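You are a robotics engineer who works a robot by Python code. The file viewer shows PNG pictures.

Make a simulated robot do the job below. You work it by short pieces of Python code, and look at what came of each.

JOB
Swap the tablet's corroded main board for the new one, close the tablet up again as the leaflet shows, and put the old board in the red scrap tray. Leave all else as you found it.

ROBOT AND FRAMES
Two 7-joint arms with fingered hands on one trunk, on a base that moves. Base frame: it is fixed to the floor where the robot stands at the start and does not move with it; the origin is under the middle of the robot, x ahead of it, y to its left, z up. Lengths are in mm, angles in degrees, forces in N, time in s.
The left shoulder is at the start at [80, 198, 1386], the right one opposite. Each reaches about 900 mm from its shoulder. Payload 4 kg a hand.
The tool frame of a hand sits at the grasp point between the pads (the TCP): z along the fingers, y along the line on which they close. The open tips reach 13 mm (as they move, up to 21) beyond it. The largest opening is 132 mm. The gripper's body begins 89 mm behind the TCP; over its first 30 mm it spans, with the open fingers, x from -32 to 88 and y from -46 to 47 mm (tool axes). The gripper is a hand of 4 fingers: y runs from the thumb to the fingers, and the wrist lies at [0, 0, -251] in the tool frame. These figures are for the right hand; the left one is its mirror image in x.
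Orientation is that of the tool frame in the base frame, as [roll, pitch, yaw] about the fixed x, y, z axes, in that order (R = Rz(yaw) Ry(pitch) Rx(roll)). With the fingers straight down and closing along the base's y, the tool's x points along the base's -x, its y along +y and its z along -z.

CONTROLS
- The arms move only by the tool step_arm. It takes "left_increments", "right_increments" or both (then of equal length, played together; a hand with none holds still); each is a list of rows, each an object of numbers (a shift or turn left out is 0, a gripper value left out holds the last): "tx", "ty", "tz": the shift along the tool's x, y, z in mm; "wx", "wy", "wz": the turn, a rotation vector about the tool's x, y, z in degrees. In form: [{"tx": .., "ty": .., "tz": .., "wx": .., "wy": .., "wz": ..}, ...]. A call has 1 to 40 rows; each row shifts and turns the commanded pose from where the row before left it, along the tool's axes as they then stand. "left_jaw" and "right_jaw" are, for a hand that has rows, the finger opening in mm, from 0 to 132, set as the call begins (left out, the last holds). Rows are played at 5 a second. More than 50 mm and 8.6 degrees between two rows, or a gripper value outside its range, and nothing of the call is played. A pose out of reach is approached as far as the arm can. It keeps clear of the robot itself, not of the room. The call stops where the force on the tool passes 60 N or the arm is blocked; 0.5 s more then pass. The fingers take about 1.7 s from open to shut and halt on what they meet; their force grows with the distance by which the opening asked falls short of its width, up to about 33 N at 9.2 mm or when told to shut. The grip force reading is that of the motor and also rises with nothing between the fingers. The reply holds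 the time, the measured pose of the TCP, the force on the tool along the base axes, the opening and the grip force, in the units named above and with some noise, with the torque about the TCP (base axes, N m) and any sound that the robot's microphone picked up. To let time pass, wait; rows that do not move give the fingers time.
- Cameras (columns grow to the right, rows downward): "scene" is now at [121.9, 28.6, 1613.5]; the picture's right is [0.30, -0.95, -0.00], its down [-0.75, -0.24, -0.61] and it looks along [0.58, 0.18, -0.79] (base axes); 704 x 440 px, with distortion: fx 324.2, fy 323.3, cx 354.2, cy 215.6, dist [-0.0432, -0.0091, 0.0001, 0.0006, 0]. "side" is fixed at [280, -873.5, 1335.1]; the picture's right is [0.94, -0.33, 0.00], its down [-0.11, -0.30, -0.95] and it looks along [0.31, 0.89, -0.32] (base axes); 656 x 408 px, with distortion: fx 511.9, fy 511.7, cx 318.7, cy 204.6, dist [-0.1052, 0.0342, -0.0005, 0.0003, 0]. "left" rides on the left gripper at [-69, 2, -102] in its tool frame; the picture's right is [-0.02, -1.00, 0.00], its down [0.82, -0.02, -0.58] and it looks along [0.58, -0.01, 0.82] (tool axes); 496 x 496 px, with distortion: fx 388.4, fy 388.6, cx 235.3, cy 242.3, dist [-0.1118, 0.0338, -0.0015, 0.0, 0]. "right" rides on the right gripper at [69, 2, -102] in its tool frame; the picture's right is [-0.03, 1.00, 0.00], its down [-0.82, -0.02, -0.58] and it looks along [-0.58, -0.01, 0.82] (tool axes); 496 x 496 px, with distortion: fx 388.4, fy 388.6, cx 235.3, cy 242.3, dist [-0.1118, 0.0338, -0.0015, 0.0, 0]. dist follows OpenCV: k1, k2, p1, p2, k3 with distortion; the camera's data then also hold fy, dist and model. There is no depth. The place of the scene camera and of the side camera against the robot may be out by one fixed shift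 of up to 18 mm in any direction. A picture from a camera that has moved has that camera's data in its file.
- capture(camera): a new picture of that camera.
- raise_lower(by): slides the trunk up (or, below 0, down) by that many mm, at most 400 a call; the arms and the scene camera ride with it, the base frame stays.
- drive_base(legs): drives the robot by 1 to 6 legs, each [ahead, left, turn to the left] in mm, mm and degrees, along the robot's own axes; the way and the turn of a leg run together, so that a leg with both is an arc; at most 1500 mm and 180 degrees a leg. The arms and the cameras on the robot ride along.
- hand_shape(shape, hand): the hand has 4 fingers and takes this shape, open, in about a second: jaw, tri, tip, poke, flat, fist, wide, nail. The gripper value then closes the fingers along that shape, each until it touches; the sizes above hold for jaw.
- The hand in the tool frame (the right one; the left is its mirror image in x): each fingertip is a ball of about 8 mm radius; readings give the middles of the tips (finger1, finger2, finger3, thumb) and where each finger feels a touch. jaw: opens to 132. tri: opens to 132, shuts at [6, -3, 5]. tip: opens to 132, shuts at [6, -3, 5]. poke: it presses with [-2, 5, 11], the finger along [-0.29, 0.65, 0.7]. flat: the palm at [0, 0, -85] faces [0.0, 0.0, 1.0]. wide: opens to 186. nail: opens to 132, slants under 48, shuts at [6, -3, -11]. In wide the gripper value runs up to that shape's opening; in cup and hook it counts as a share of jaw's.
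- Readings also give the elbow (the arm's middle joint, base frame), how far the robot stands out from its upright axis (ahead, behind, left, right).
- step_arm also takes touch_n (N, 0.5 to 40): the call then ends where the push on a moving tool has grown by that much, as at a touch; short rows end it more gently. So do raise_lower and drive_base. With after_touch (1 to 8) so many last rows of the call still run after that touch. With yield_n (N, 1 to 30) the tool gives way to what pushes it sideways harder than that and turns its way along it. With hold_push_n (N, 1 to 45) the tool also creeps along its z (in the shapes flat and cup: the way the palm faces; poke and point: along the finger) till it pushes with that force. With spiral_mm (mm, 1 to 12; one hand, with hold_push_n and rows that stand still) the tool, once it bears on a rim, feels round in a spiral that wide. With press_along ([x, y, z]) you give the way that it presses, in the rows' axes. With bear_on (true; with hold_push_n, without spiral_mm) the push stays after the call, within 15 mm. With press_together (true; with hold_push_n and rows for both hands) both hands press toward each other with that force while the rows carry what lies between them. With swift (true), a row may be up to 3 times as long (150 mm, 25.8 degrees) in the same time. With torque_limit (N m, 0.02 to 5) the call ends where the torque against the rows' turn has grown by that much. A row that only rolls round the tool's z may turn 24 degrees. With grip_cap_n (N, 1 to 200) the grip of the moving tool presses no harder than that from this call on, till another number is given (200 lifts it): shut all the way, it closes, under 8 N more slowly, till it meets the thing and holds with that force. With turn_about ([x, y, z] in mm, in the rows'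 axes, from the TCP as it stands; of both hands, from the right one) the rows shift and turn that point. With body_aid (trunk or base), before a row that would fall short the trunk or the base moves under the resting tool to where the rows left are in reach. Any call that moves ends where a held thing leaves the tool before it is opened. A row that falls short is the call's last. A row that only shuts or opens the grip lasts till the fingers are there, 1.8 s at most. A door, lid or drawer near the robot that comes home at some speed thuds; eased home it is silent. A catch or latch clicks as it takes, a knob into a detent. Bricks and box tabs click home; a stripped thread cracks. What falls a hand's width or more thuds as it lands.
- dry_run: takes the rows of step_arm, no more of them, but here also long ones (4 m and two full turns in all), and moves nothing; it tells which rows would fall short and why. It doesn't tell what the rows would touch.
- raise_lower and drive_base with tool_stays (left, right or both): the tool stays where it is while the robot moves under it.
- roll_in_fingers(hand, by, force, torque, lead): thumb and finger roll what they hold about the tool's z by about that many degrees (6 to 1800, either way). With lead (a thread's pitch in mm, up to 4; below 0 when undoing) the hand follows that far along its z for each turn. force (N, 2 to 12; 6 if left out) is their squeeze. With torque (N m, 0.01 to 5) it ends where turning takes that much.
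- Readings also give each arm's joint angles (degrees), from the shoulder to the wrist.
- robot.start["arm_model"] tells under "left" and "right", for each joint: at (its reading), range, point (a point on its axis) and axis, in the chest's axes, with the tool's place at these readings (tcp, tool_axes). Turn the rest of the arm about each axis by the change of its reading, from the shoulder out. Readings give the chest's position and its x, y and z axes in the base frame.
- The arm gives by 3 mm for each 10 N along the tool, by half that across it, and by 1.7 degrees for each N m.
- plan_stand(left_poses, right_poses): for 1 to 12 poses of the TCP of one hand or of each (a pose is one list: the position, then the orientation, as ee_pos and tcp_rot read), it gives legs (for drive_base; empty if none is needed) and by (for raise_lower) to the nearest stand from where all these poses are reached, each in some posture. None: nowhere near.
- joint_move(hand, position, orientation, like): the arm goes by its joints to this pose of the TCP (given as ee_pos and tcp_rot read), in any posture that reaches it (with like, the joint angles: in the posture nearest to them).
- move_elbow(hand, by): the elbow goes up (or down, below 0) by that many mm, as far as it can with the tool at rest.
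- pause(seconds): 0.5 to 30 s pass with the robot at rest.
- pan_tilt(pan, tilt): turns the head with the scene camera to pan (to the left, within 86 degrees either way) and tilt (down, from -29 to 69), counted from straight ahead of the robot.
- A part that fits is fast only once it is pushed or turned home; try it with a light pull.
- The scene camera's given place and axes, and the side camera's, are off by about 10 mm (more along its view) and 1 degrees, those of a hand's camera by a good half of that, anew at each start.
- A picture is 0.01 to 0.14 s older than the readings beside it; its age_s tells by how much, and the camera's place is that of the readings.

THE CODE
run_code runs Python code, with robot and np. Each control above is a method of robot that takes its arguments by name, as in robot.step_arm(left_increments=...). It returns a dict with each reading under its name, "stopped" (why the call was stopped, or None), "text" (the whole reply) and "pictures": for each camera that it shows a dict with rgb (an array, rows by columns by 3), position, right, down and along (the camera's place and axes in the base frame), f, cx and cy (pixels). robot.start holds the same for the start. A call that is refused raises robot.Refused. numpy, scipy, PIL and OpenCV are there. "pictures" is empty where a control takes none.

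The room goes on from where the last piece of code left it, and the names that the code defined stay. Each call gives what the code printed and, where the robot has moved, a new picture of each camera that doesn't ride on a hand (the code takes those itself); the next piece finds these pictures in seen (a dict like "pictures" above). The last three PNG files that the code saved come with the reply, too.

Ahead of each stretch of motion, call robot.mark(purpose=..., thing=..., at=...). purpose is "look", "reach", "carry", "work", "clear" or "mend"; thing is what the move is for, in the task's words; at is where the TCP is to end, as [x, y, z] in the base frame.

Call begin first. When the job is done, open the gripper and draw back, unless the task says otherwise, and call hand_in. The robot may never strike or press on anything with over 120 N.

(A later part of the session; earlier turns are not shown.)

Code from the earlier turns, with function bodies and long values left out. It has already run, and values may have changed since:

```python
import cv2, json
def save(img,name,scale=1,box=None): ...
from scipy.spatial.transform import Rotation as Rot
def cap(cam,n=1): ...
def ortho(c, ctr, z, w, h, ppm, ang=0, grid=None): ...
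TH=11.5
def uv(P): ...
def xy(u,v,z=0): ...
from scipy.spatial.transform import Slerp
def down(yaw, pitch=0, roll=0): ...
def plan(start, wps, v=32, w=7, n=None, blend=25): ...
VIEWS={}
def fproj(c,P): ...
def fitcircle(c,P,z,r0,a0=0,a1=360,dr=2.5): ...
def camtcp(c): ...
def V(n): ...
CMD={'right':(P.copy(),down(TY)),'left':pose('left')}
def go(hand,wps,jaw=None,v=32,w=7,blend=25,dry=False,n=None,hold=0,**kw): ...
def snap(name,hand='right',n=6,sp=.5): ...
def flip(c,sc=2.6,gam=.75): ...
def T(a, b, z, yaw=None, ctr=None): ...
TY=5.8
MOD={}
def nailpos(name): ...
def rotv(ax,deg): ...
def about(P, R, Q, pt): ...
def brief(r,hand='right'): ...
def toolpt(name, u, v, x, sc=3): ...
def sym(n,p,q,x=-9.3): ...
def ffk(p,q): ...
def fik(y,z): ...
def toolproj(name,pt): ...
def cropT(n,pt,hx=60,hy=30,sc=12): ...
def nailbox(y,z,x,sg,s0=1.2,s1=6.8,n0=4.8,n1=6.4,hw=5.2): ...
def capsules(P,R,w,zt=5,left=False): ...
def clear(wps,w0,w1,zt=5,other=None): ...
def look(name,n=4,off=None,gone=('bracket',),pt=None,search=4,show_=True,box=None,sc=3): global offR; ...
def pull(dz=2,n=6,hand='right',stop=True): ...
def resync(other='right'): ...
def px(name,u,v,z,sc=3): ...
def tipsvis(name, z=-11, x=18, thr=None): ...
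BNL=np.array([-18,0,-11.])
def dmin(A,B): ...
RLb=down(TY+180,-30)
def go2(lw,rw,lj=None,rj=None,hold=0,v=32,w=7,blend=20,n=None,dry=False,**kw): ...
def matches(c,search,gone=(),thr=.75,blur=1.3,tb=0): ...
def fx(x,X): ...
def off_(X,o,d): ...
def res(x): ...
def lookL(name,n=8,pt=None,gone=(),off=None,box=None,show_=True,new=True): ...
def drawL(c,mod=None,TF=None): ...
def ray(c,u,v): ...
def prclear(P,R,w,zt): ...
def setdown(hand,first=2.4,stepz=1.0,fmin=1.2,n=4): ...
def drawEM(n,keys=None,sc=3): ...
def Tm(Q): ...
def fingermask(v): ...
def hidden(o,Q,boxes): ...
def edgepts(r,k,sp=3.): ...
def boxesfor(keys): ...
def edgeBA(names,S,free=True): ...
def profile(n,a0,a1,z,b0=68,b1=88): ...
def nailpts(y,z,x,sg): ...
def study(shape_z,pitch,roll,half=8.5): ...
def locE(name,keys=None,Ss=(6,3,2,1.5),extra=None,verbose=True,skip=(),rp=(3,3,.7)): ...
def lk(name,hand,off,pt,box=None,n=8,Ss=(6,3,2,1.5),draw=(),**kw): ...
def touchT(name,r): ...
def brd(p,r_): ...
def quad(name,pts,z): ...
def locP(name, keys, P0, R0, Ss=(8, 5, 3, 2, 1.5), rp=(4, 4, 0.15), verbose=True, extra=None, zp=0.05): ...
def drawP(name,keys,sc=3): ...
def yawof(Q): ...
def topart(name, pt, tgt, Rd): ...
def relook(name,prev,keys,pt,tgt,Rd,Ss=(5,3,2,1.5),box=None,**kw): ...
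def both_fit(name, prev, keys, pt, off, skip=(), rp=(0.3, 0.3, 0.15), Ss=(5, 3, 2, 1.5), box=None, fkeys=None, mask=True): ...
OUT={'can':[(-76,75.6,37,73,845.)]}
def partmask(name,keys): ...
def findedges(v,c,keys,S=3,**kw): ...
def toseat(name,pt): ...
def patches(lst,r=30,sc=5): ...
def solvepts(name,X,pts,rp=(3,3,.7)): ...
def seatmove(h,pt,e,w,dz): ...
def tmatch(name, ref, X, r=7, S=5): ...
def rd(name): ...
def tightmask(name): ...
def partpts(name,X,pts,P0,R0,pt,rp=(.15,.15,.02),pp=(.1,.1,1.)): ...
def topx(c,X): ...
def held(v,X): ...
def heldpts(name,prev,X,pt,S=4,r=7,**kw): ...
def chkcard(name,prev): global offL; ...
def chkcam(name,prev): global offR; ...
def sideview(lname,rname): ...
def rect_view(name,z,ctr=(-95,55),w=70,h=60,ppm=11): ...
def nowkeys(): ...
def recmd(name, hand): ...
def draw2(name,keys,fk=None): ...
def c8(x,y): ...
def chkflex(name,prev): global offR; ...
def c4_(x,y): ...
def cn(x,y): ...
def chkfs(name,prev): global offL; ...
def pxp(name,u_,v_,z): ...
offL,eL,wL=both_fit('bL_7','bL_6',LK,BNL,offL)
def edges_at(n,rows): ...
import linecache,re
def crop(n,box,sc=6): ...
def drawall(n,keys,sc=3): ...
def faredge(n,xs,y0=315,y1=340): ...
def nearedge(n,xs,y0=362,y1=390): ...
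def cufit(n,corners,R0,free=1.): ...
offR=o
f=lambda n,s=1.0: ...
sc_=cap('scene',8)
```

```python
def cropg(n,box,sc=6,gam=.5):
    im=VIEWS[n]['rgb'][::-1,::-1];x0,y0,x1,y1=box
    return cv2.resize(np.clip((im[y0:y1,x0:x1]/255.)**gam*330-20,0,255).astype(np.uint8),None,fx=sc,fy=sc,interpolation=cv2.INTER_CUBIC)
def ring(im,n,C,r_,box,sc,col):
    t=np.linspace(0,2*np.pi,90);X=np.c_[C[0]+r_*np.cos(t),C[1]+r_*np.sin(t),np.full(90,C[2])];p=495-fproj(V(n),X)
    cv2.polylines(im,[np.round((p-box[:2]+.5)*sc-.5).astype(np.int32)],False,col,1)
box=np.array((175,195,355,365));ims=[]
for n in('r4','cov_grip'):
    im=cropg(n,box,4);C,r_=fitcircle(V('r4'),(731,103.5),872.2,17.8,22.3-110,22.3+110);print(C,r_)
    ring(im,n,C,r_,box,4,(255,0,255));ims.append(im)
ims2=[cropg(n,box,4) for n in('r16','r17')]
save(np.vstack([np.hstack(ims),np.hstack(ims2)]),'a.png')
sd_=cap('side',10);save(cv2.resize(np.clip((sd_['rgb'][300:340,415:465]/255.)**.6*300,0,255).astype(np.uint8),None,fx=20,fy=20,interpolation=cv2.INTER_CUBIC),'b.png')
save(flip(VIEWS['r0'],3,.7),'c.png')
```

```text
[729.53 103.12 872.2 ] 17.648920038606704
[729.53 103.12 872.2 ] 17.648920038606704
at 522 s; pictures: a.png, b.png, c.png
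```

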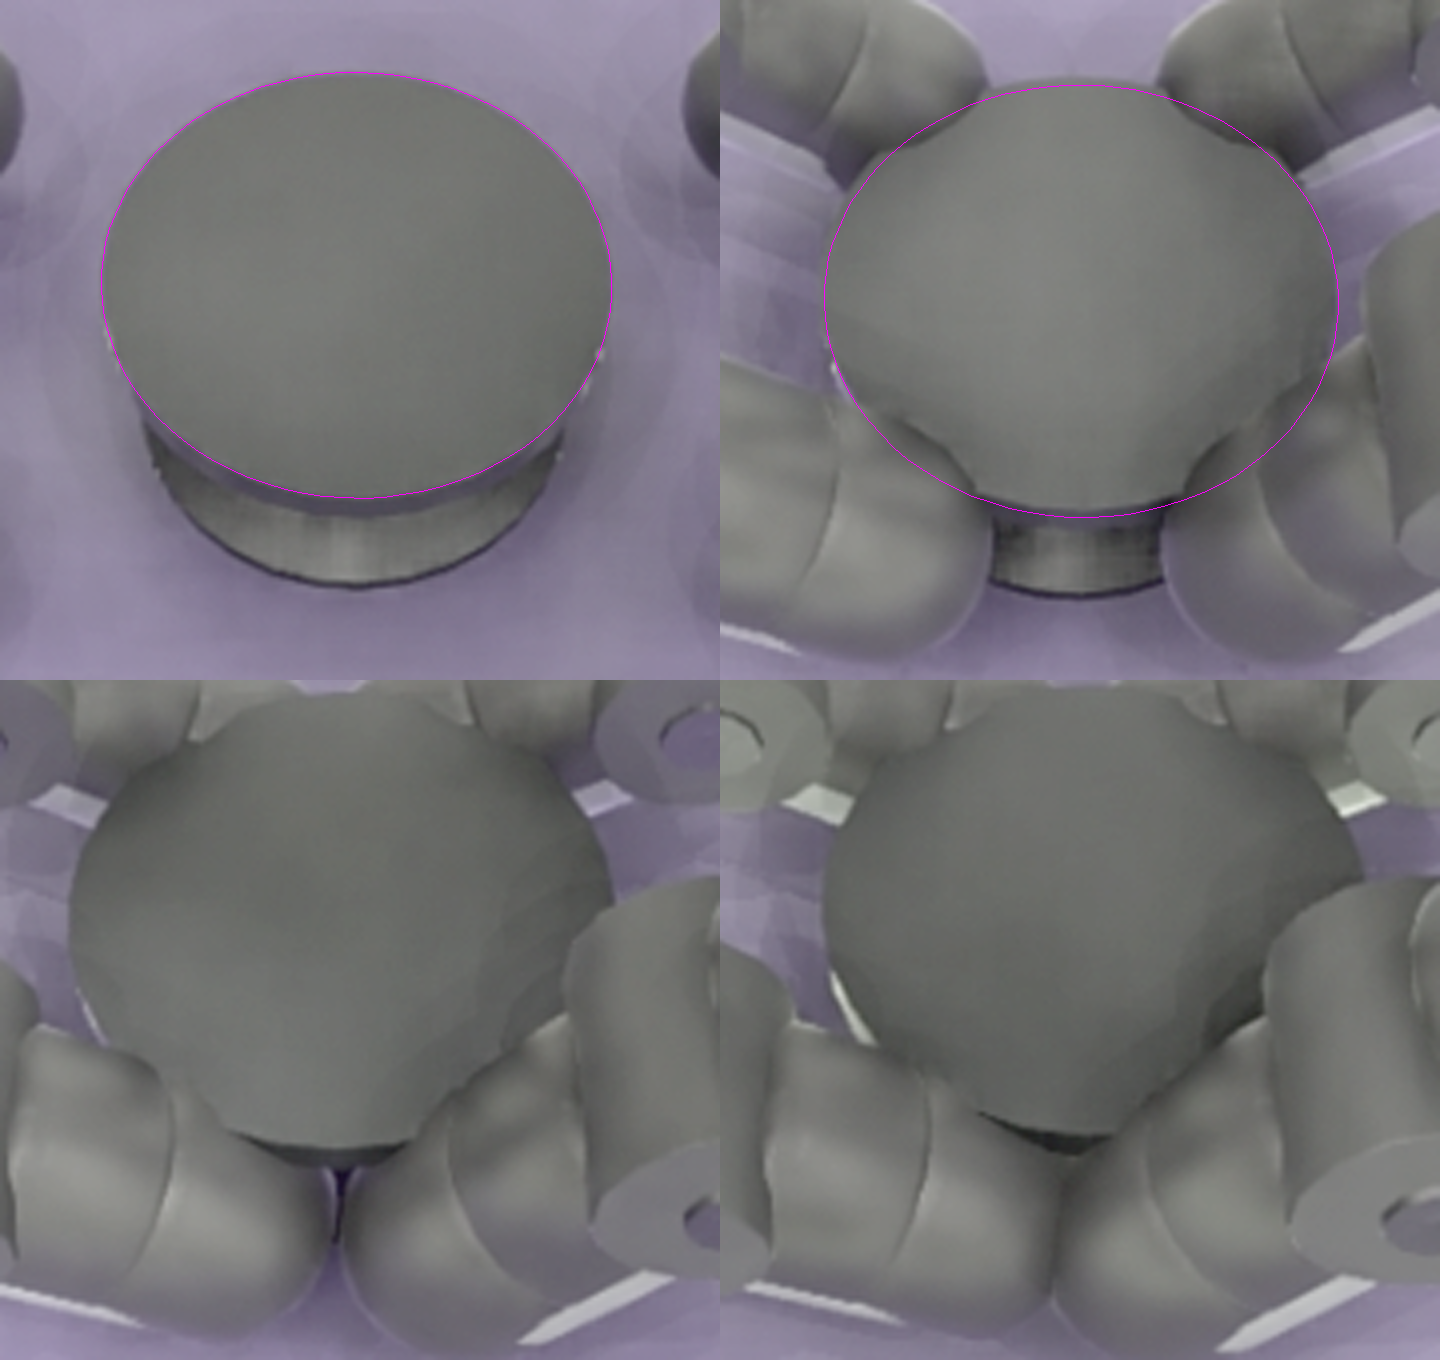

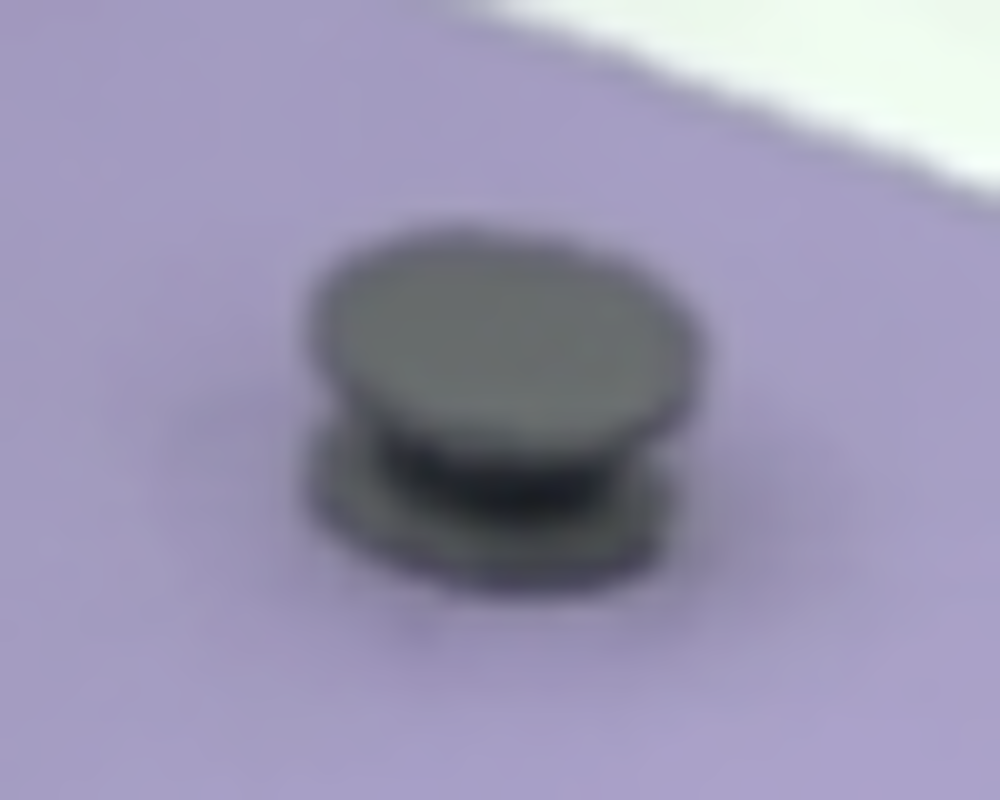

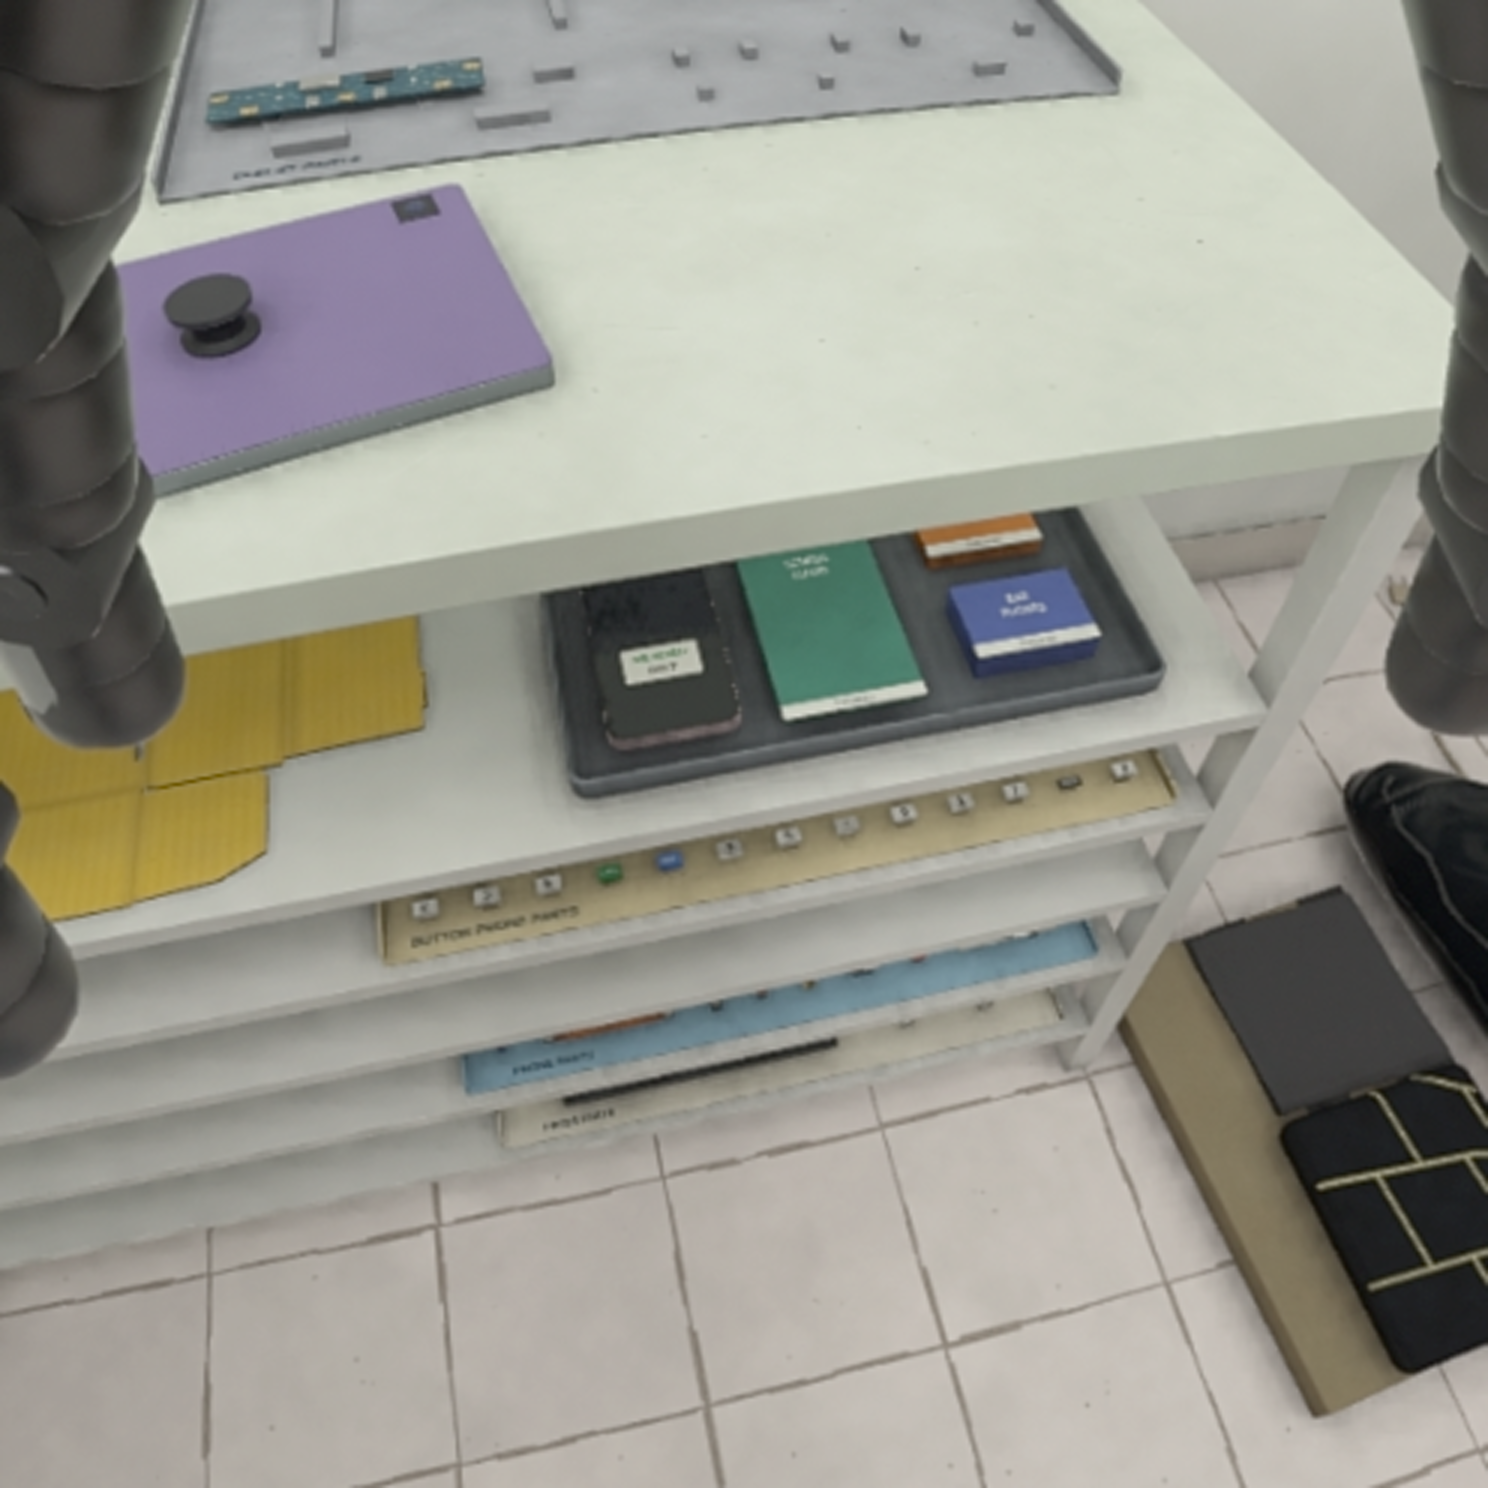

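```python
def covedge(n,xs,y0,y1):
    im=VIEWS[n]['rgb'][::-1,::-1].astype(float);s=im[:,:,1];o=[]
    for x in xs:
        l=s[y0:y1,x-2:x+3].mean(1);d=-np.gradient(l);k_=np.argmax(d[1:-1])+1;o.append((x*3+1,(y0+k_+.5*(d[k_-1]-d[k_+1])/(d[k_-1]-2*d[k_]+d[k_+1]))*3+1))
    return o
K0={}
for n,xs_,y0,y1 in(('r2',[140,180,220,260,300,340,370],180,215),('r4',[150,180,220,260,300,340,370],120,150)):
    C,r_=fitcircle(V(n),(730,103),872.2,17.8,22.3-110,22.3+110);K0[n]=C
    for zc in(851,852,853):
        E=np.array([px(n,*p,zc) for p in covedge(n,xs_,y0,y1)]);d=E[:,:2]-C[:2];u_=np.array([np.cos(np.radians(22.3)),np.sin(np.radians(22.3))]);w_=np.array([u_[1],-u_[0]])
        pf=np.polyfit(d@w_,d@u_,1);print(n,np.round(C,2),round(r_,2),zc,'dist %.2f yaw %.2f'%(pf[1],22.3+np.degrees(np.arctan(pf[0]))),np.round(d@u_-np.polyval(pf,d@w_),2))
print([ (k_,np.round(m_,2)) for k_,m_ in MOD.items() if k_ in('rim',)],OUT.keys())
save(flip(VIEWS['r2'],3,.7),'a.png')
```

```text
r2 [730.01 103.25 872.2 ] 17.73 851 dist 83.27 yaw 22.75 [ 0.02  0.02 -0.07  0.01  0.03 -0.04  0.03]
r2 [730.01 103.25 872.2 ] 17.73 852 dist 82.31 yaw 22.75 [ 0.02  0.02 -0.07  0.01  0.03 -0.04  0.03]
r2 [730.01 103.25 872.2 ] 17.73 853 dist 81.35 yaw 22.75 [ 0.02  0.02 -0.07  0.01  0.03 -0.04  0.03]
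r4 [729.53 103.12 872.2 ] 17.65 851 dist 84.30 yaw 22.60 [ 0.05 -0.09 -0.01  0.09 -0.08  0.09 -0.05]
r4 [729.53 103.12 872.2 ] 17.65 852 dist 82.99 yaw 22.60 [ 0.05 -0.08 -0.01  0.09 -0.08  0.09 -0.05]
r4 [729.53 103.12 872.2 ] 17.65 853 dist 81.68 yaw 22.60 [ 0.05 -0.08 -0.01  0.09 -0.08  0.09 -0.05]
[('rim', array([-122. ,  122. ,  -80.7,   80.7,  850.4]))] dict_keys(['can', 'card', 'cam', 'tabL', 'tabS', 'batR', 'batL', 'brk'])
at 522 s; pictures: a.png
```

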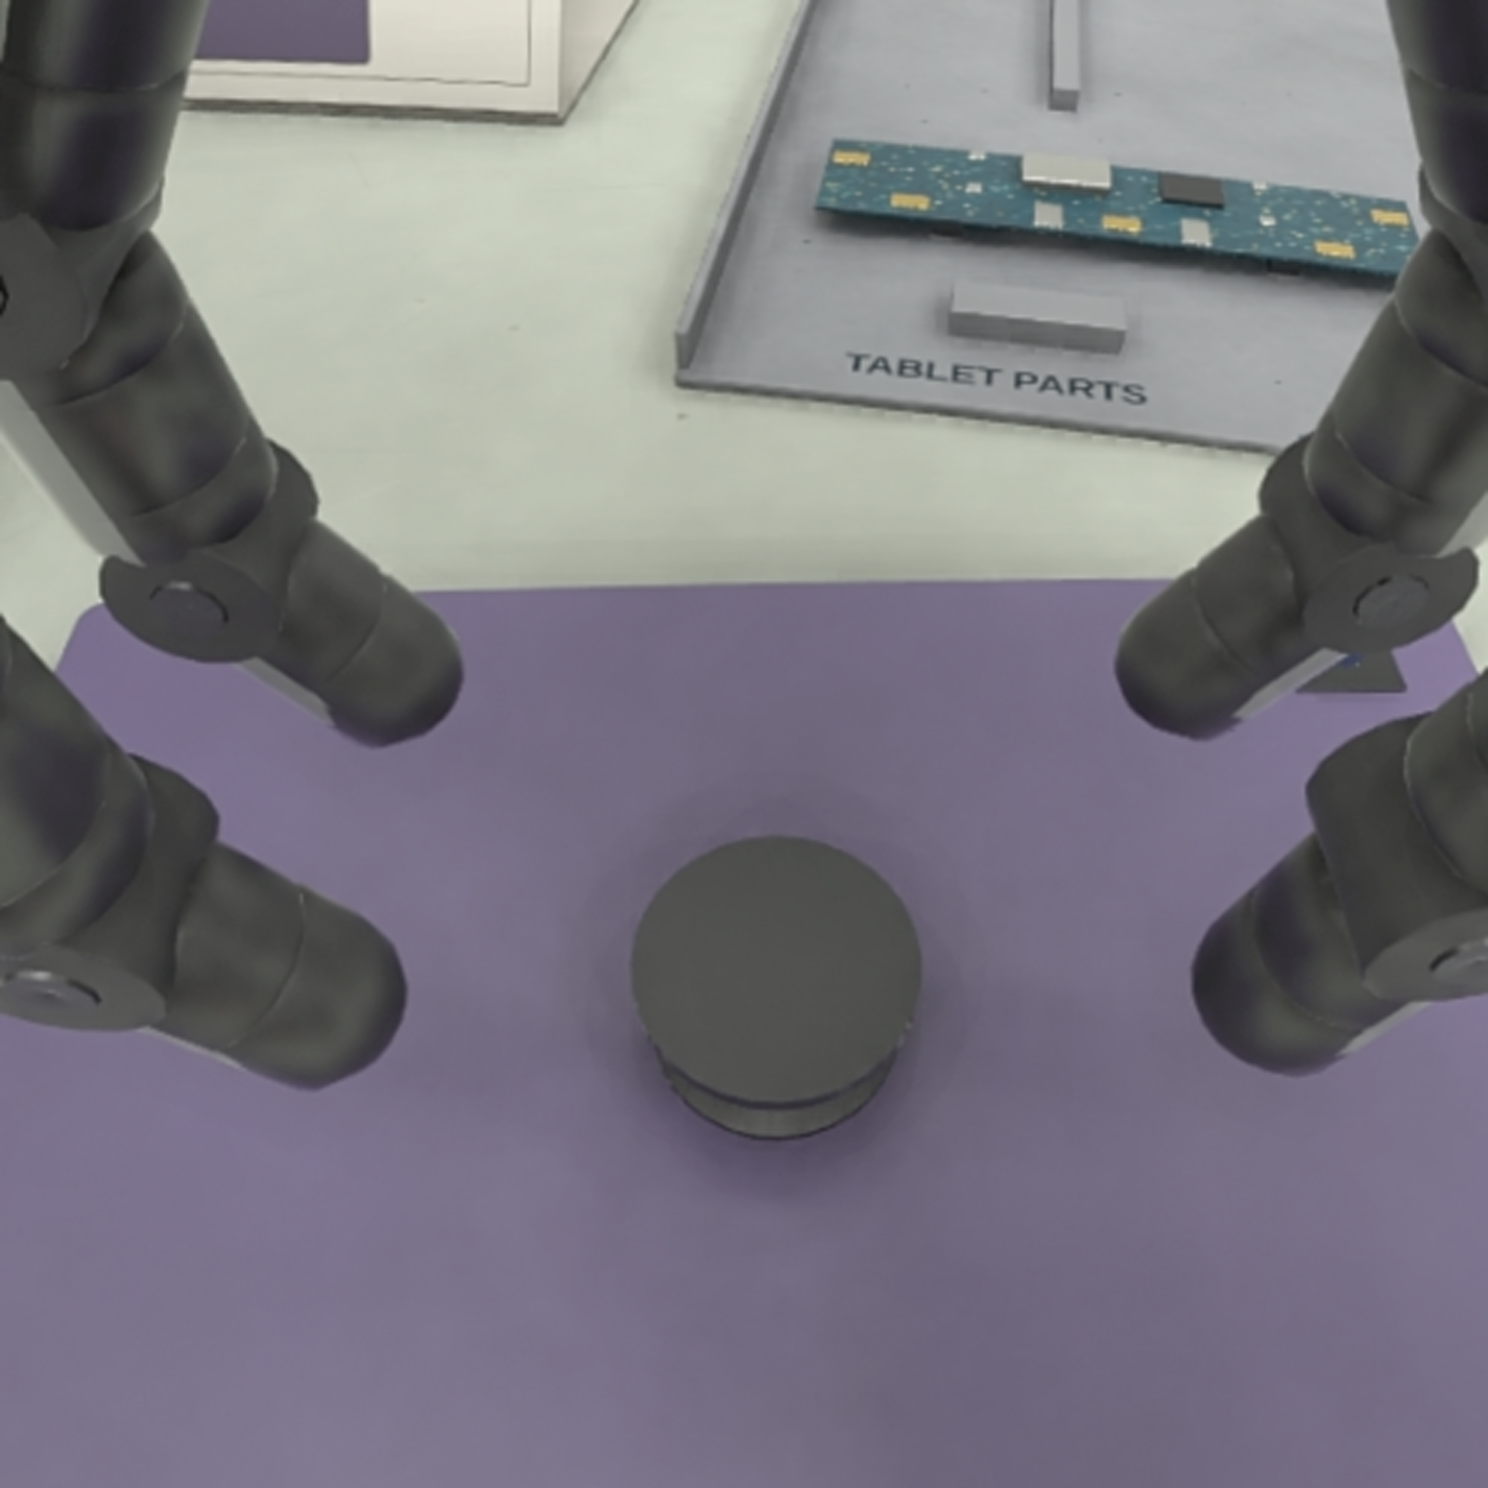

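```python
Pl,Rl=CMD['left'];P,R=CMD['right']
print(np.round(RLb,3),np.round(Rl,3),uv(Pl),uv(P),np.degrees(np.arccos(-RLb[2,2])),BNL)
Rold=RLb.copy()
Pold=T(2,-104,851+22)-Rold@BNL-offL
Rkn=down(28.5);Pkn=xy(707,-334,900)-offR
lw=[(Pl+(Pold-Pl)*.15+[0,0,10],Rl),(Pold+[0,0,35],Rold),(Pold,Rold)]
rw=[(P+(Pkn-P)*.5+[0,0,22],Slerp([0,1],Rot.from_matrix([R,Rkn]))(.5).as_matrix()),(Pkn+[0,0,14],Rkn),(Pkn,Rkn)]
N=15;print(go2(lw,rw,n=N,dry=True))
pl=plan(CMD['left'],lw,n=N,blend=20);pr=plan(CMD['right'],rw,n=N,blend=20)
print([(round(dmin(capsules(*a,21,-10,True),capsules(*b,70,5))),round(prclear(*a,21,-10))) for a,b in zip(pl,pr)])
print(max(np.linalg.norm(b[0]-a[0]) for a,b in zip(pr[:-1],pr[1:])))
save(ortho(sc_,xy(860,330,865),865,360,300,3.5,ang=TH,grid=50),'c.png')
```

```text
[[ 0.86  0.08  0.5 ]
 [ 0.07 -1.    0.04]
 [ 0.5   0.   -0.87]] [[ 0.9   0.11  0.41]
 [ 0.1  -0.99  0.04]
 [ 0.41  0.01 -0.91]] [800. 110. 965.] [892.07 -71.26 906.28] 29.999999999999993 [-18.   0. -11.]
15 rows every row is in reach
left fingertips at the last pose, as now bent (base frame): [[709.0, 70.0, 872.0], [740.0, 72.0, 890.0], [737.0, 108.0, 890.0], [705.0, 105.0, 871.0]]
right fingertips at the last pose, as now bent (base frame): [[723.0, -156.0, 893.0], [755.0, -139.0, 893.0], [795.0, -213.0, 8
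True
[(75, 46), (76, 47), (81, 50), (88, 54), (89, 61), (89, 70), (89, 79), (91, 88), (96, 99), (101, 111), (105, 124), (109, 139), (117, 149), (136, 152), (144, 152), (144, 152)]
28.04469050664621
at 522 s; pictures: scene, side, c.png
```

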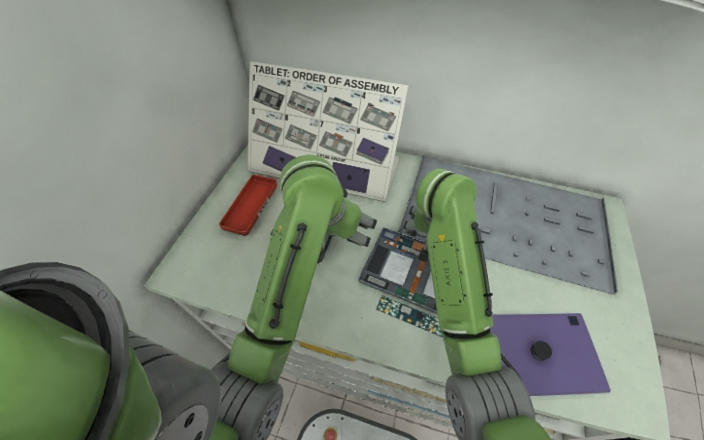

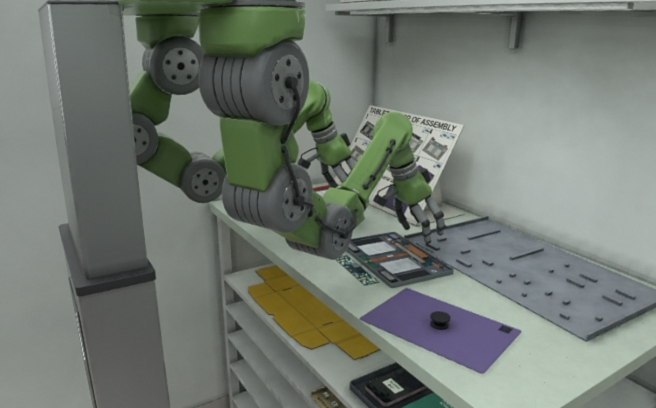

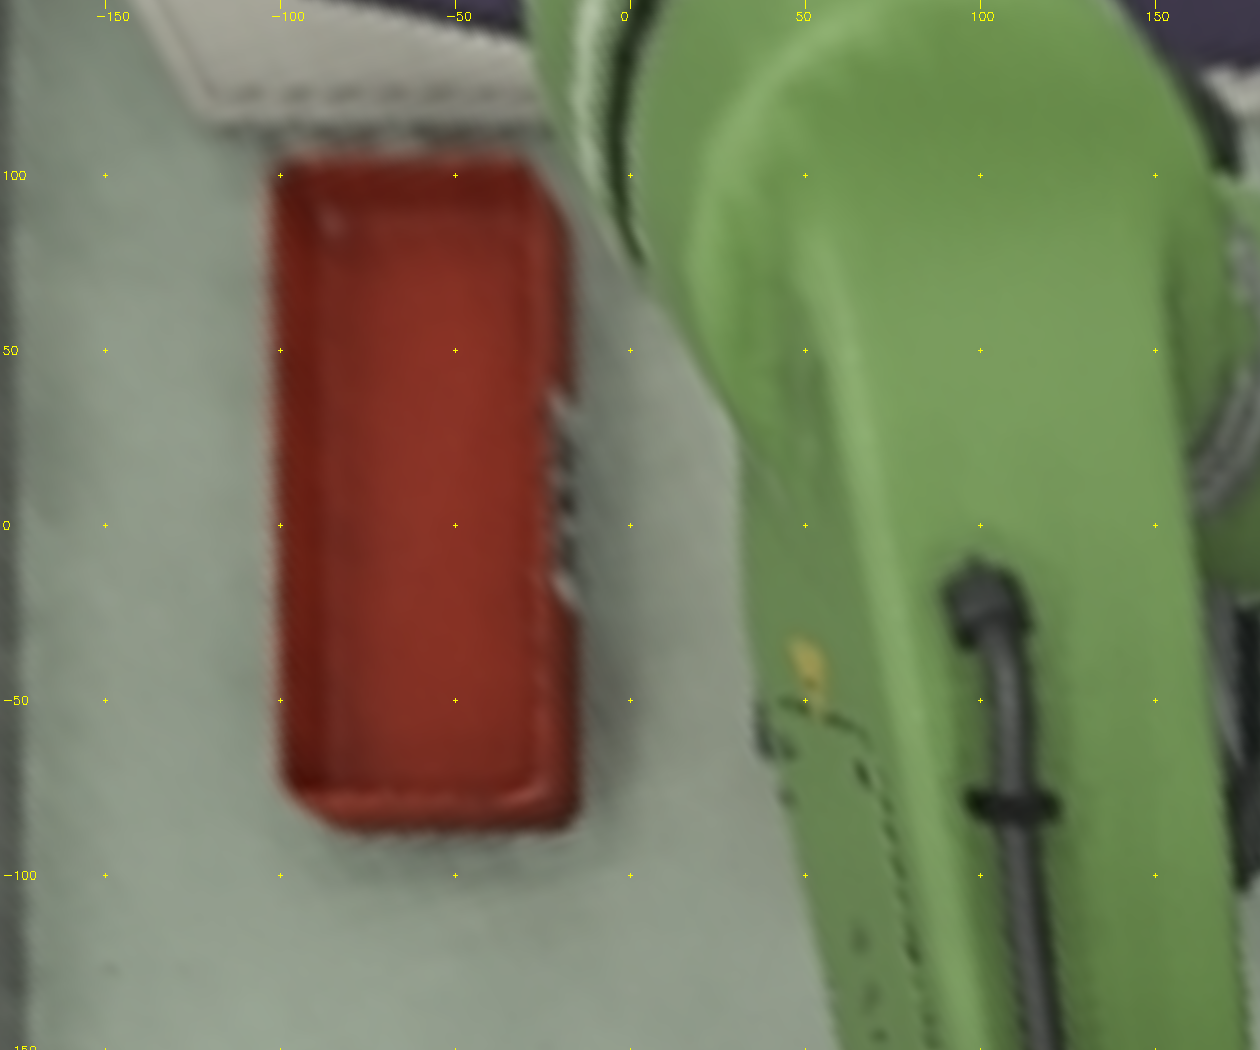

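```python
def Rleft(az,p):
    R0_=rotv([0,0,1],-TY)@RLb;return rotv([0,0,1],az)@rotv([0,1,0],30-p)@R0_
print(np.round(Rleft(TY,30)-RLb,4).max(),np.degrees(np.arccos(-Rleft(TY,22)[2,2])))
TR_=dict(u0=790,u1=971,v0=361,v1=440,z=865)
def trayclear(P,R,w,zt=-11):
    B=capsules(P,R,w,zt,True);U=np.array([uv(b[:3]) for b in B]);t=TR_;d=[]
    for lo,hi in(([t['u0'],t['v0'],800],[t['u1'],t['v0']+3,t['z']]),([t['u0'],t['v1']-3,800],[t['u1'],t['v1'],t['z']]),([t['u0'],t['v0'],800],[t['u0']+3,t['v1'],t['z']]),([t['u1']-3,t['v0'],800],[t['u1'],t['v1'],t['z']])):
        d.append(round((np.linalg.norm(np.maximum(0,np.maximum(np.array(lo)-U,U-np.array(hi))),axis=1)-B[:,3]).min(),1))
    return d
for p in(15,20,24,28):
    for dv in(-10,-7):
        Rt=Rleft(TH+90,p);Pt=xy(880,400.5+dv,854)-Rt@BNL
        print(p,dv,round(prclear(Pt,Rt,25,-11),1),trayclear(Pt,Rt,25),round(min(1007-uv(b[:3])[0]-b[3] for b in capsules(Pt,Rt,25,-11,True))))
Rt=Rleft(TH+90,22);Pt=xy(880,392,854)-Rt@BNL
print(go('left',[(xy(800,250,1000),Rleft(TH+50,22)),(Pt+[0,0,90],Rt),(Pt,Rt)],dry=True))
```

```text
0.0 21.999999999999996
15 -10 25.8 [np.float64(12.8), np.float64(1.7), np.float64(29.3), np.float64(30.2)] 60
15 -7 28.5 [np.float64(15.7), np.float64(-1.3), np.float64(29.3), np.float64(30.2)] 60
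20 -10 17.5 [np.float64(11.3), np.float64(2.7), np.float64(28.9), np.float64(29.8)] 60
20 -7 20.4 [np.float64(14.2), np.float64(-0.2), np.float64(28.9), np.float64(29.8)] 60
24 -10 11.0 [np.float64(10.0), np.float64(4.1), np.float64(28.5), np.float64(29.4)] 60
24 -7 13.3 [np.float64(12.6), np.float64(1.2), np.float64(28.5), np.float64(29.4)] 60
28 -10 3.0 [np.float64(8.3), np.float64(5.9), np.float64(28.1), np.float64(28.9)] 60
28 -7 5.4 [np.float64(10.9), np.float64(3.1), np.float64(28.1), np.float64(28.9)] 60
19 rows: every row is in reach
True
at 522 s; pictures: scene, side
```

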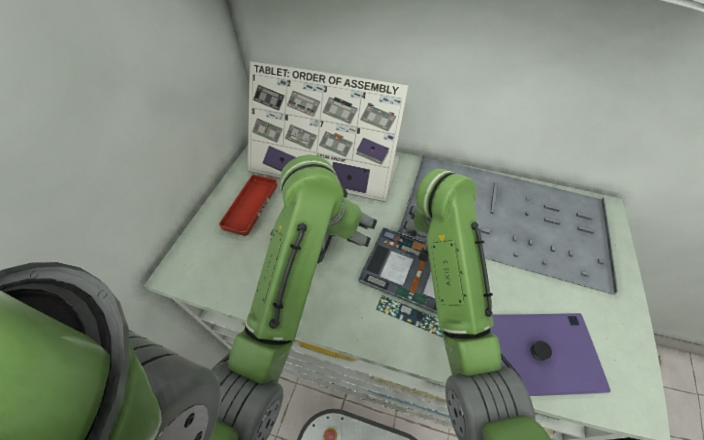

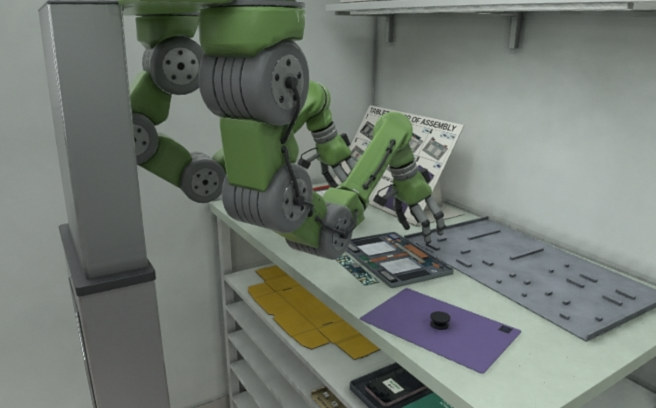

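```python
Rold=Rleft(TY,24);Pold=T(2,-105,851+20)-Rold@BNL-offL
lw=[(Pl+(Pold-Pl)*.15+[0,0,10],Rl),(Pold+[0,0,35],Rold),(Pold,Rold)]
ok=go2(lw,rw,n=N,dry=True)
robot.mark(purpose='reach',thing='back cover and old main board',at=(Pkn-[0,0,40]).tolist())
if ok:
    r=go2(lw,rw,lj=21,rj=56,n=N,hold=1);brief(r,'left');brief(r,'right')
    snap('cv_1','right',8);v=VIEWS['cv_1'];v['P']=v['P0']+offR
    snap('ol_1','left',8);v=VIEWS['ol_1'];v['P']=v['P0']+offL
    save(flip(VIEWS['cv_1'],3,.7),'a.png');save(flip(VIEWS['ol_1'],3,.8),'b.png')
```

```text
15 rows every row is in reach
left fingertips at the last pose, as now bent (base frame): [[708.0, 70.0, 870.0], [741.0, 72.0, 885.0], [738.0, 108.0, 884.0], [704.0, 105.0, 869.0]]
right fingertips at the last pose, as now bent (base frame): [[723.0, -156.0, 893.0], [755.0, -139.0, 893.0], [795.0, -213.0, 8
t 525.1 None w 20.0 gf 0.0 F [0.1, 0.4, 0.7] Fo None 
  touch None 
  tips [[-18.7, 18.2, -11.3], [17.4, 18.1, -11.3], [17.7, -17.5, -10.6], [-18.7, -17.5, -10.3]]
t 525.1 None w 55.2 gf 0.1 F [-0.1, -0.1, -1.4] Fo None 
  touch None 
  tips [[18.4, 35.9, 5.5], [-18.0, 36.1, 4.6], [-17.5, -34.7, 5.0], [17.1, -35.6, 4.8]]
at 525 s; pictures: scene, side, a.png, b.png
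```

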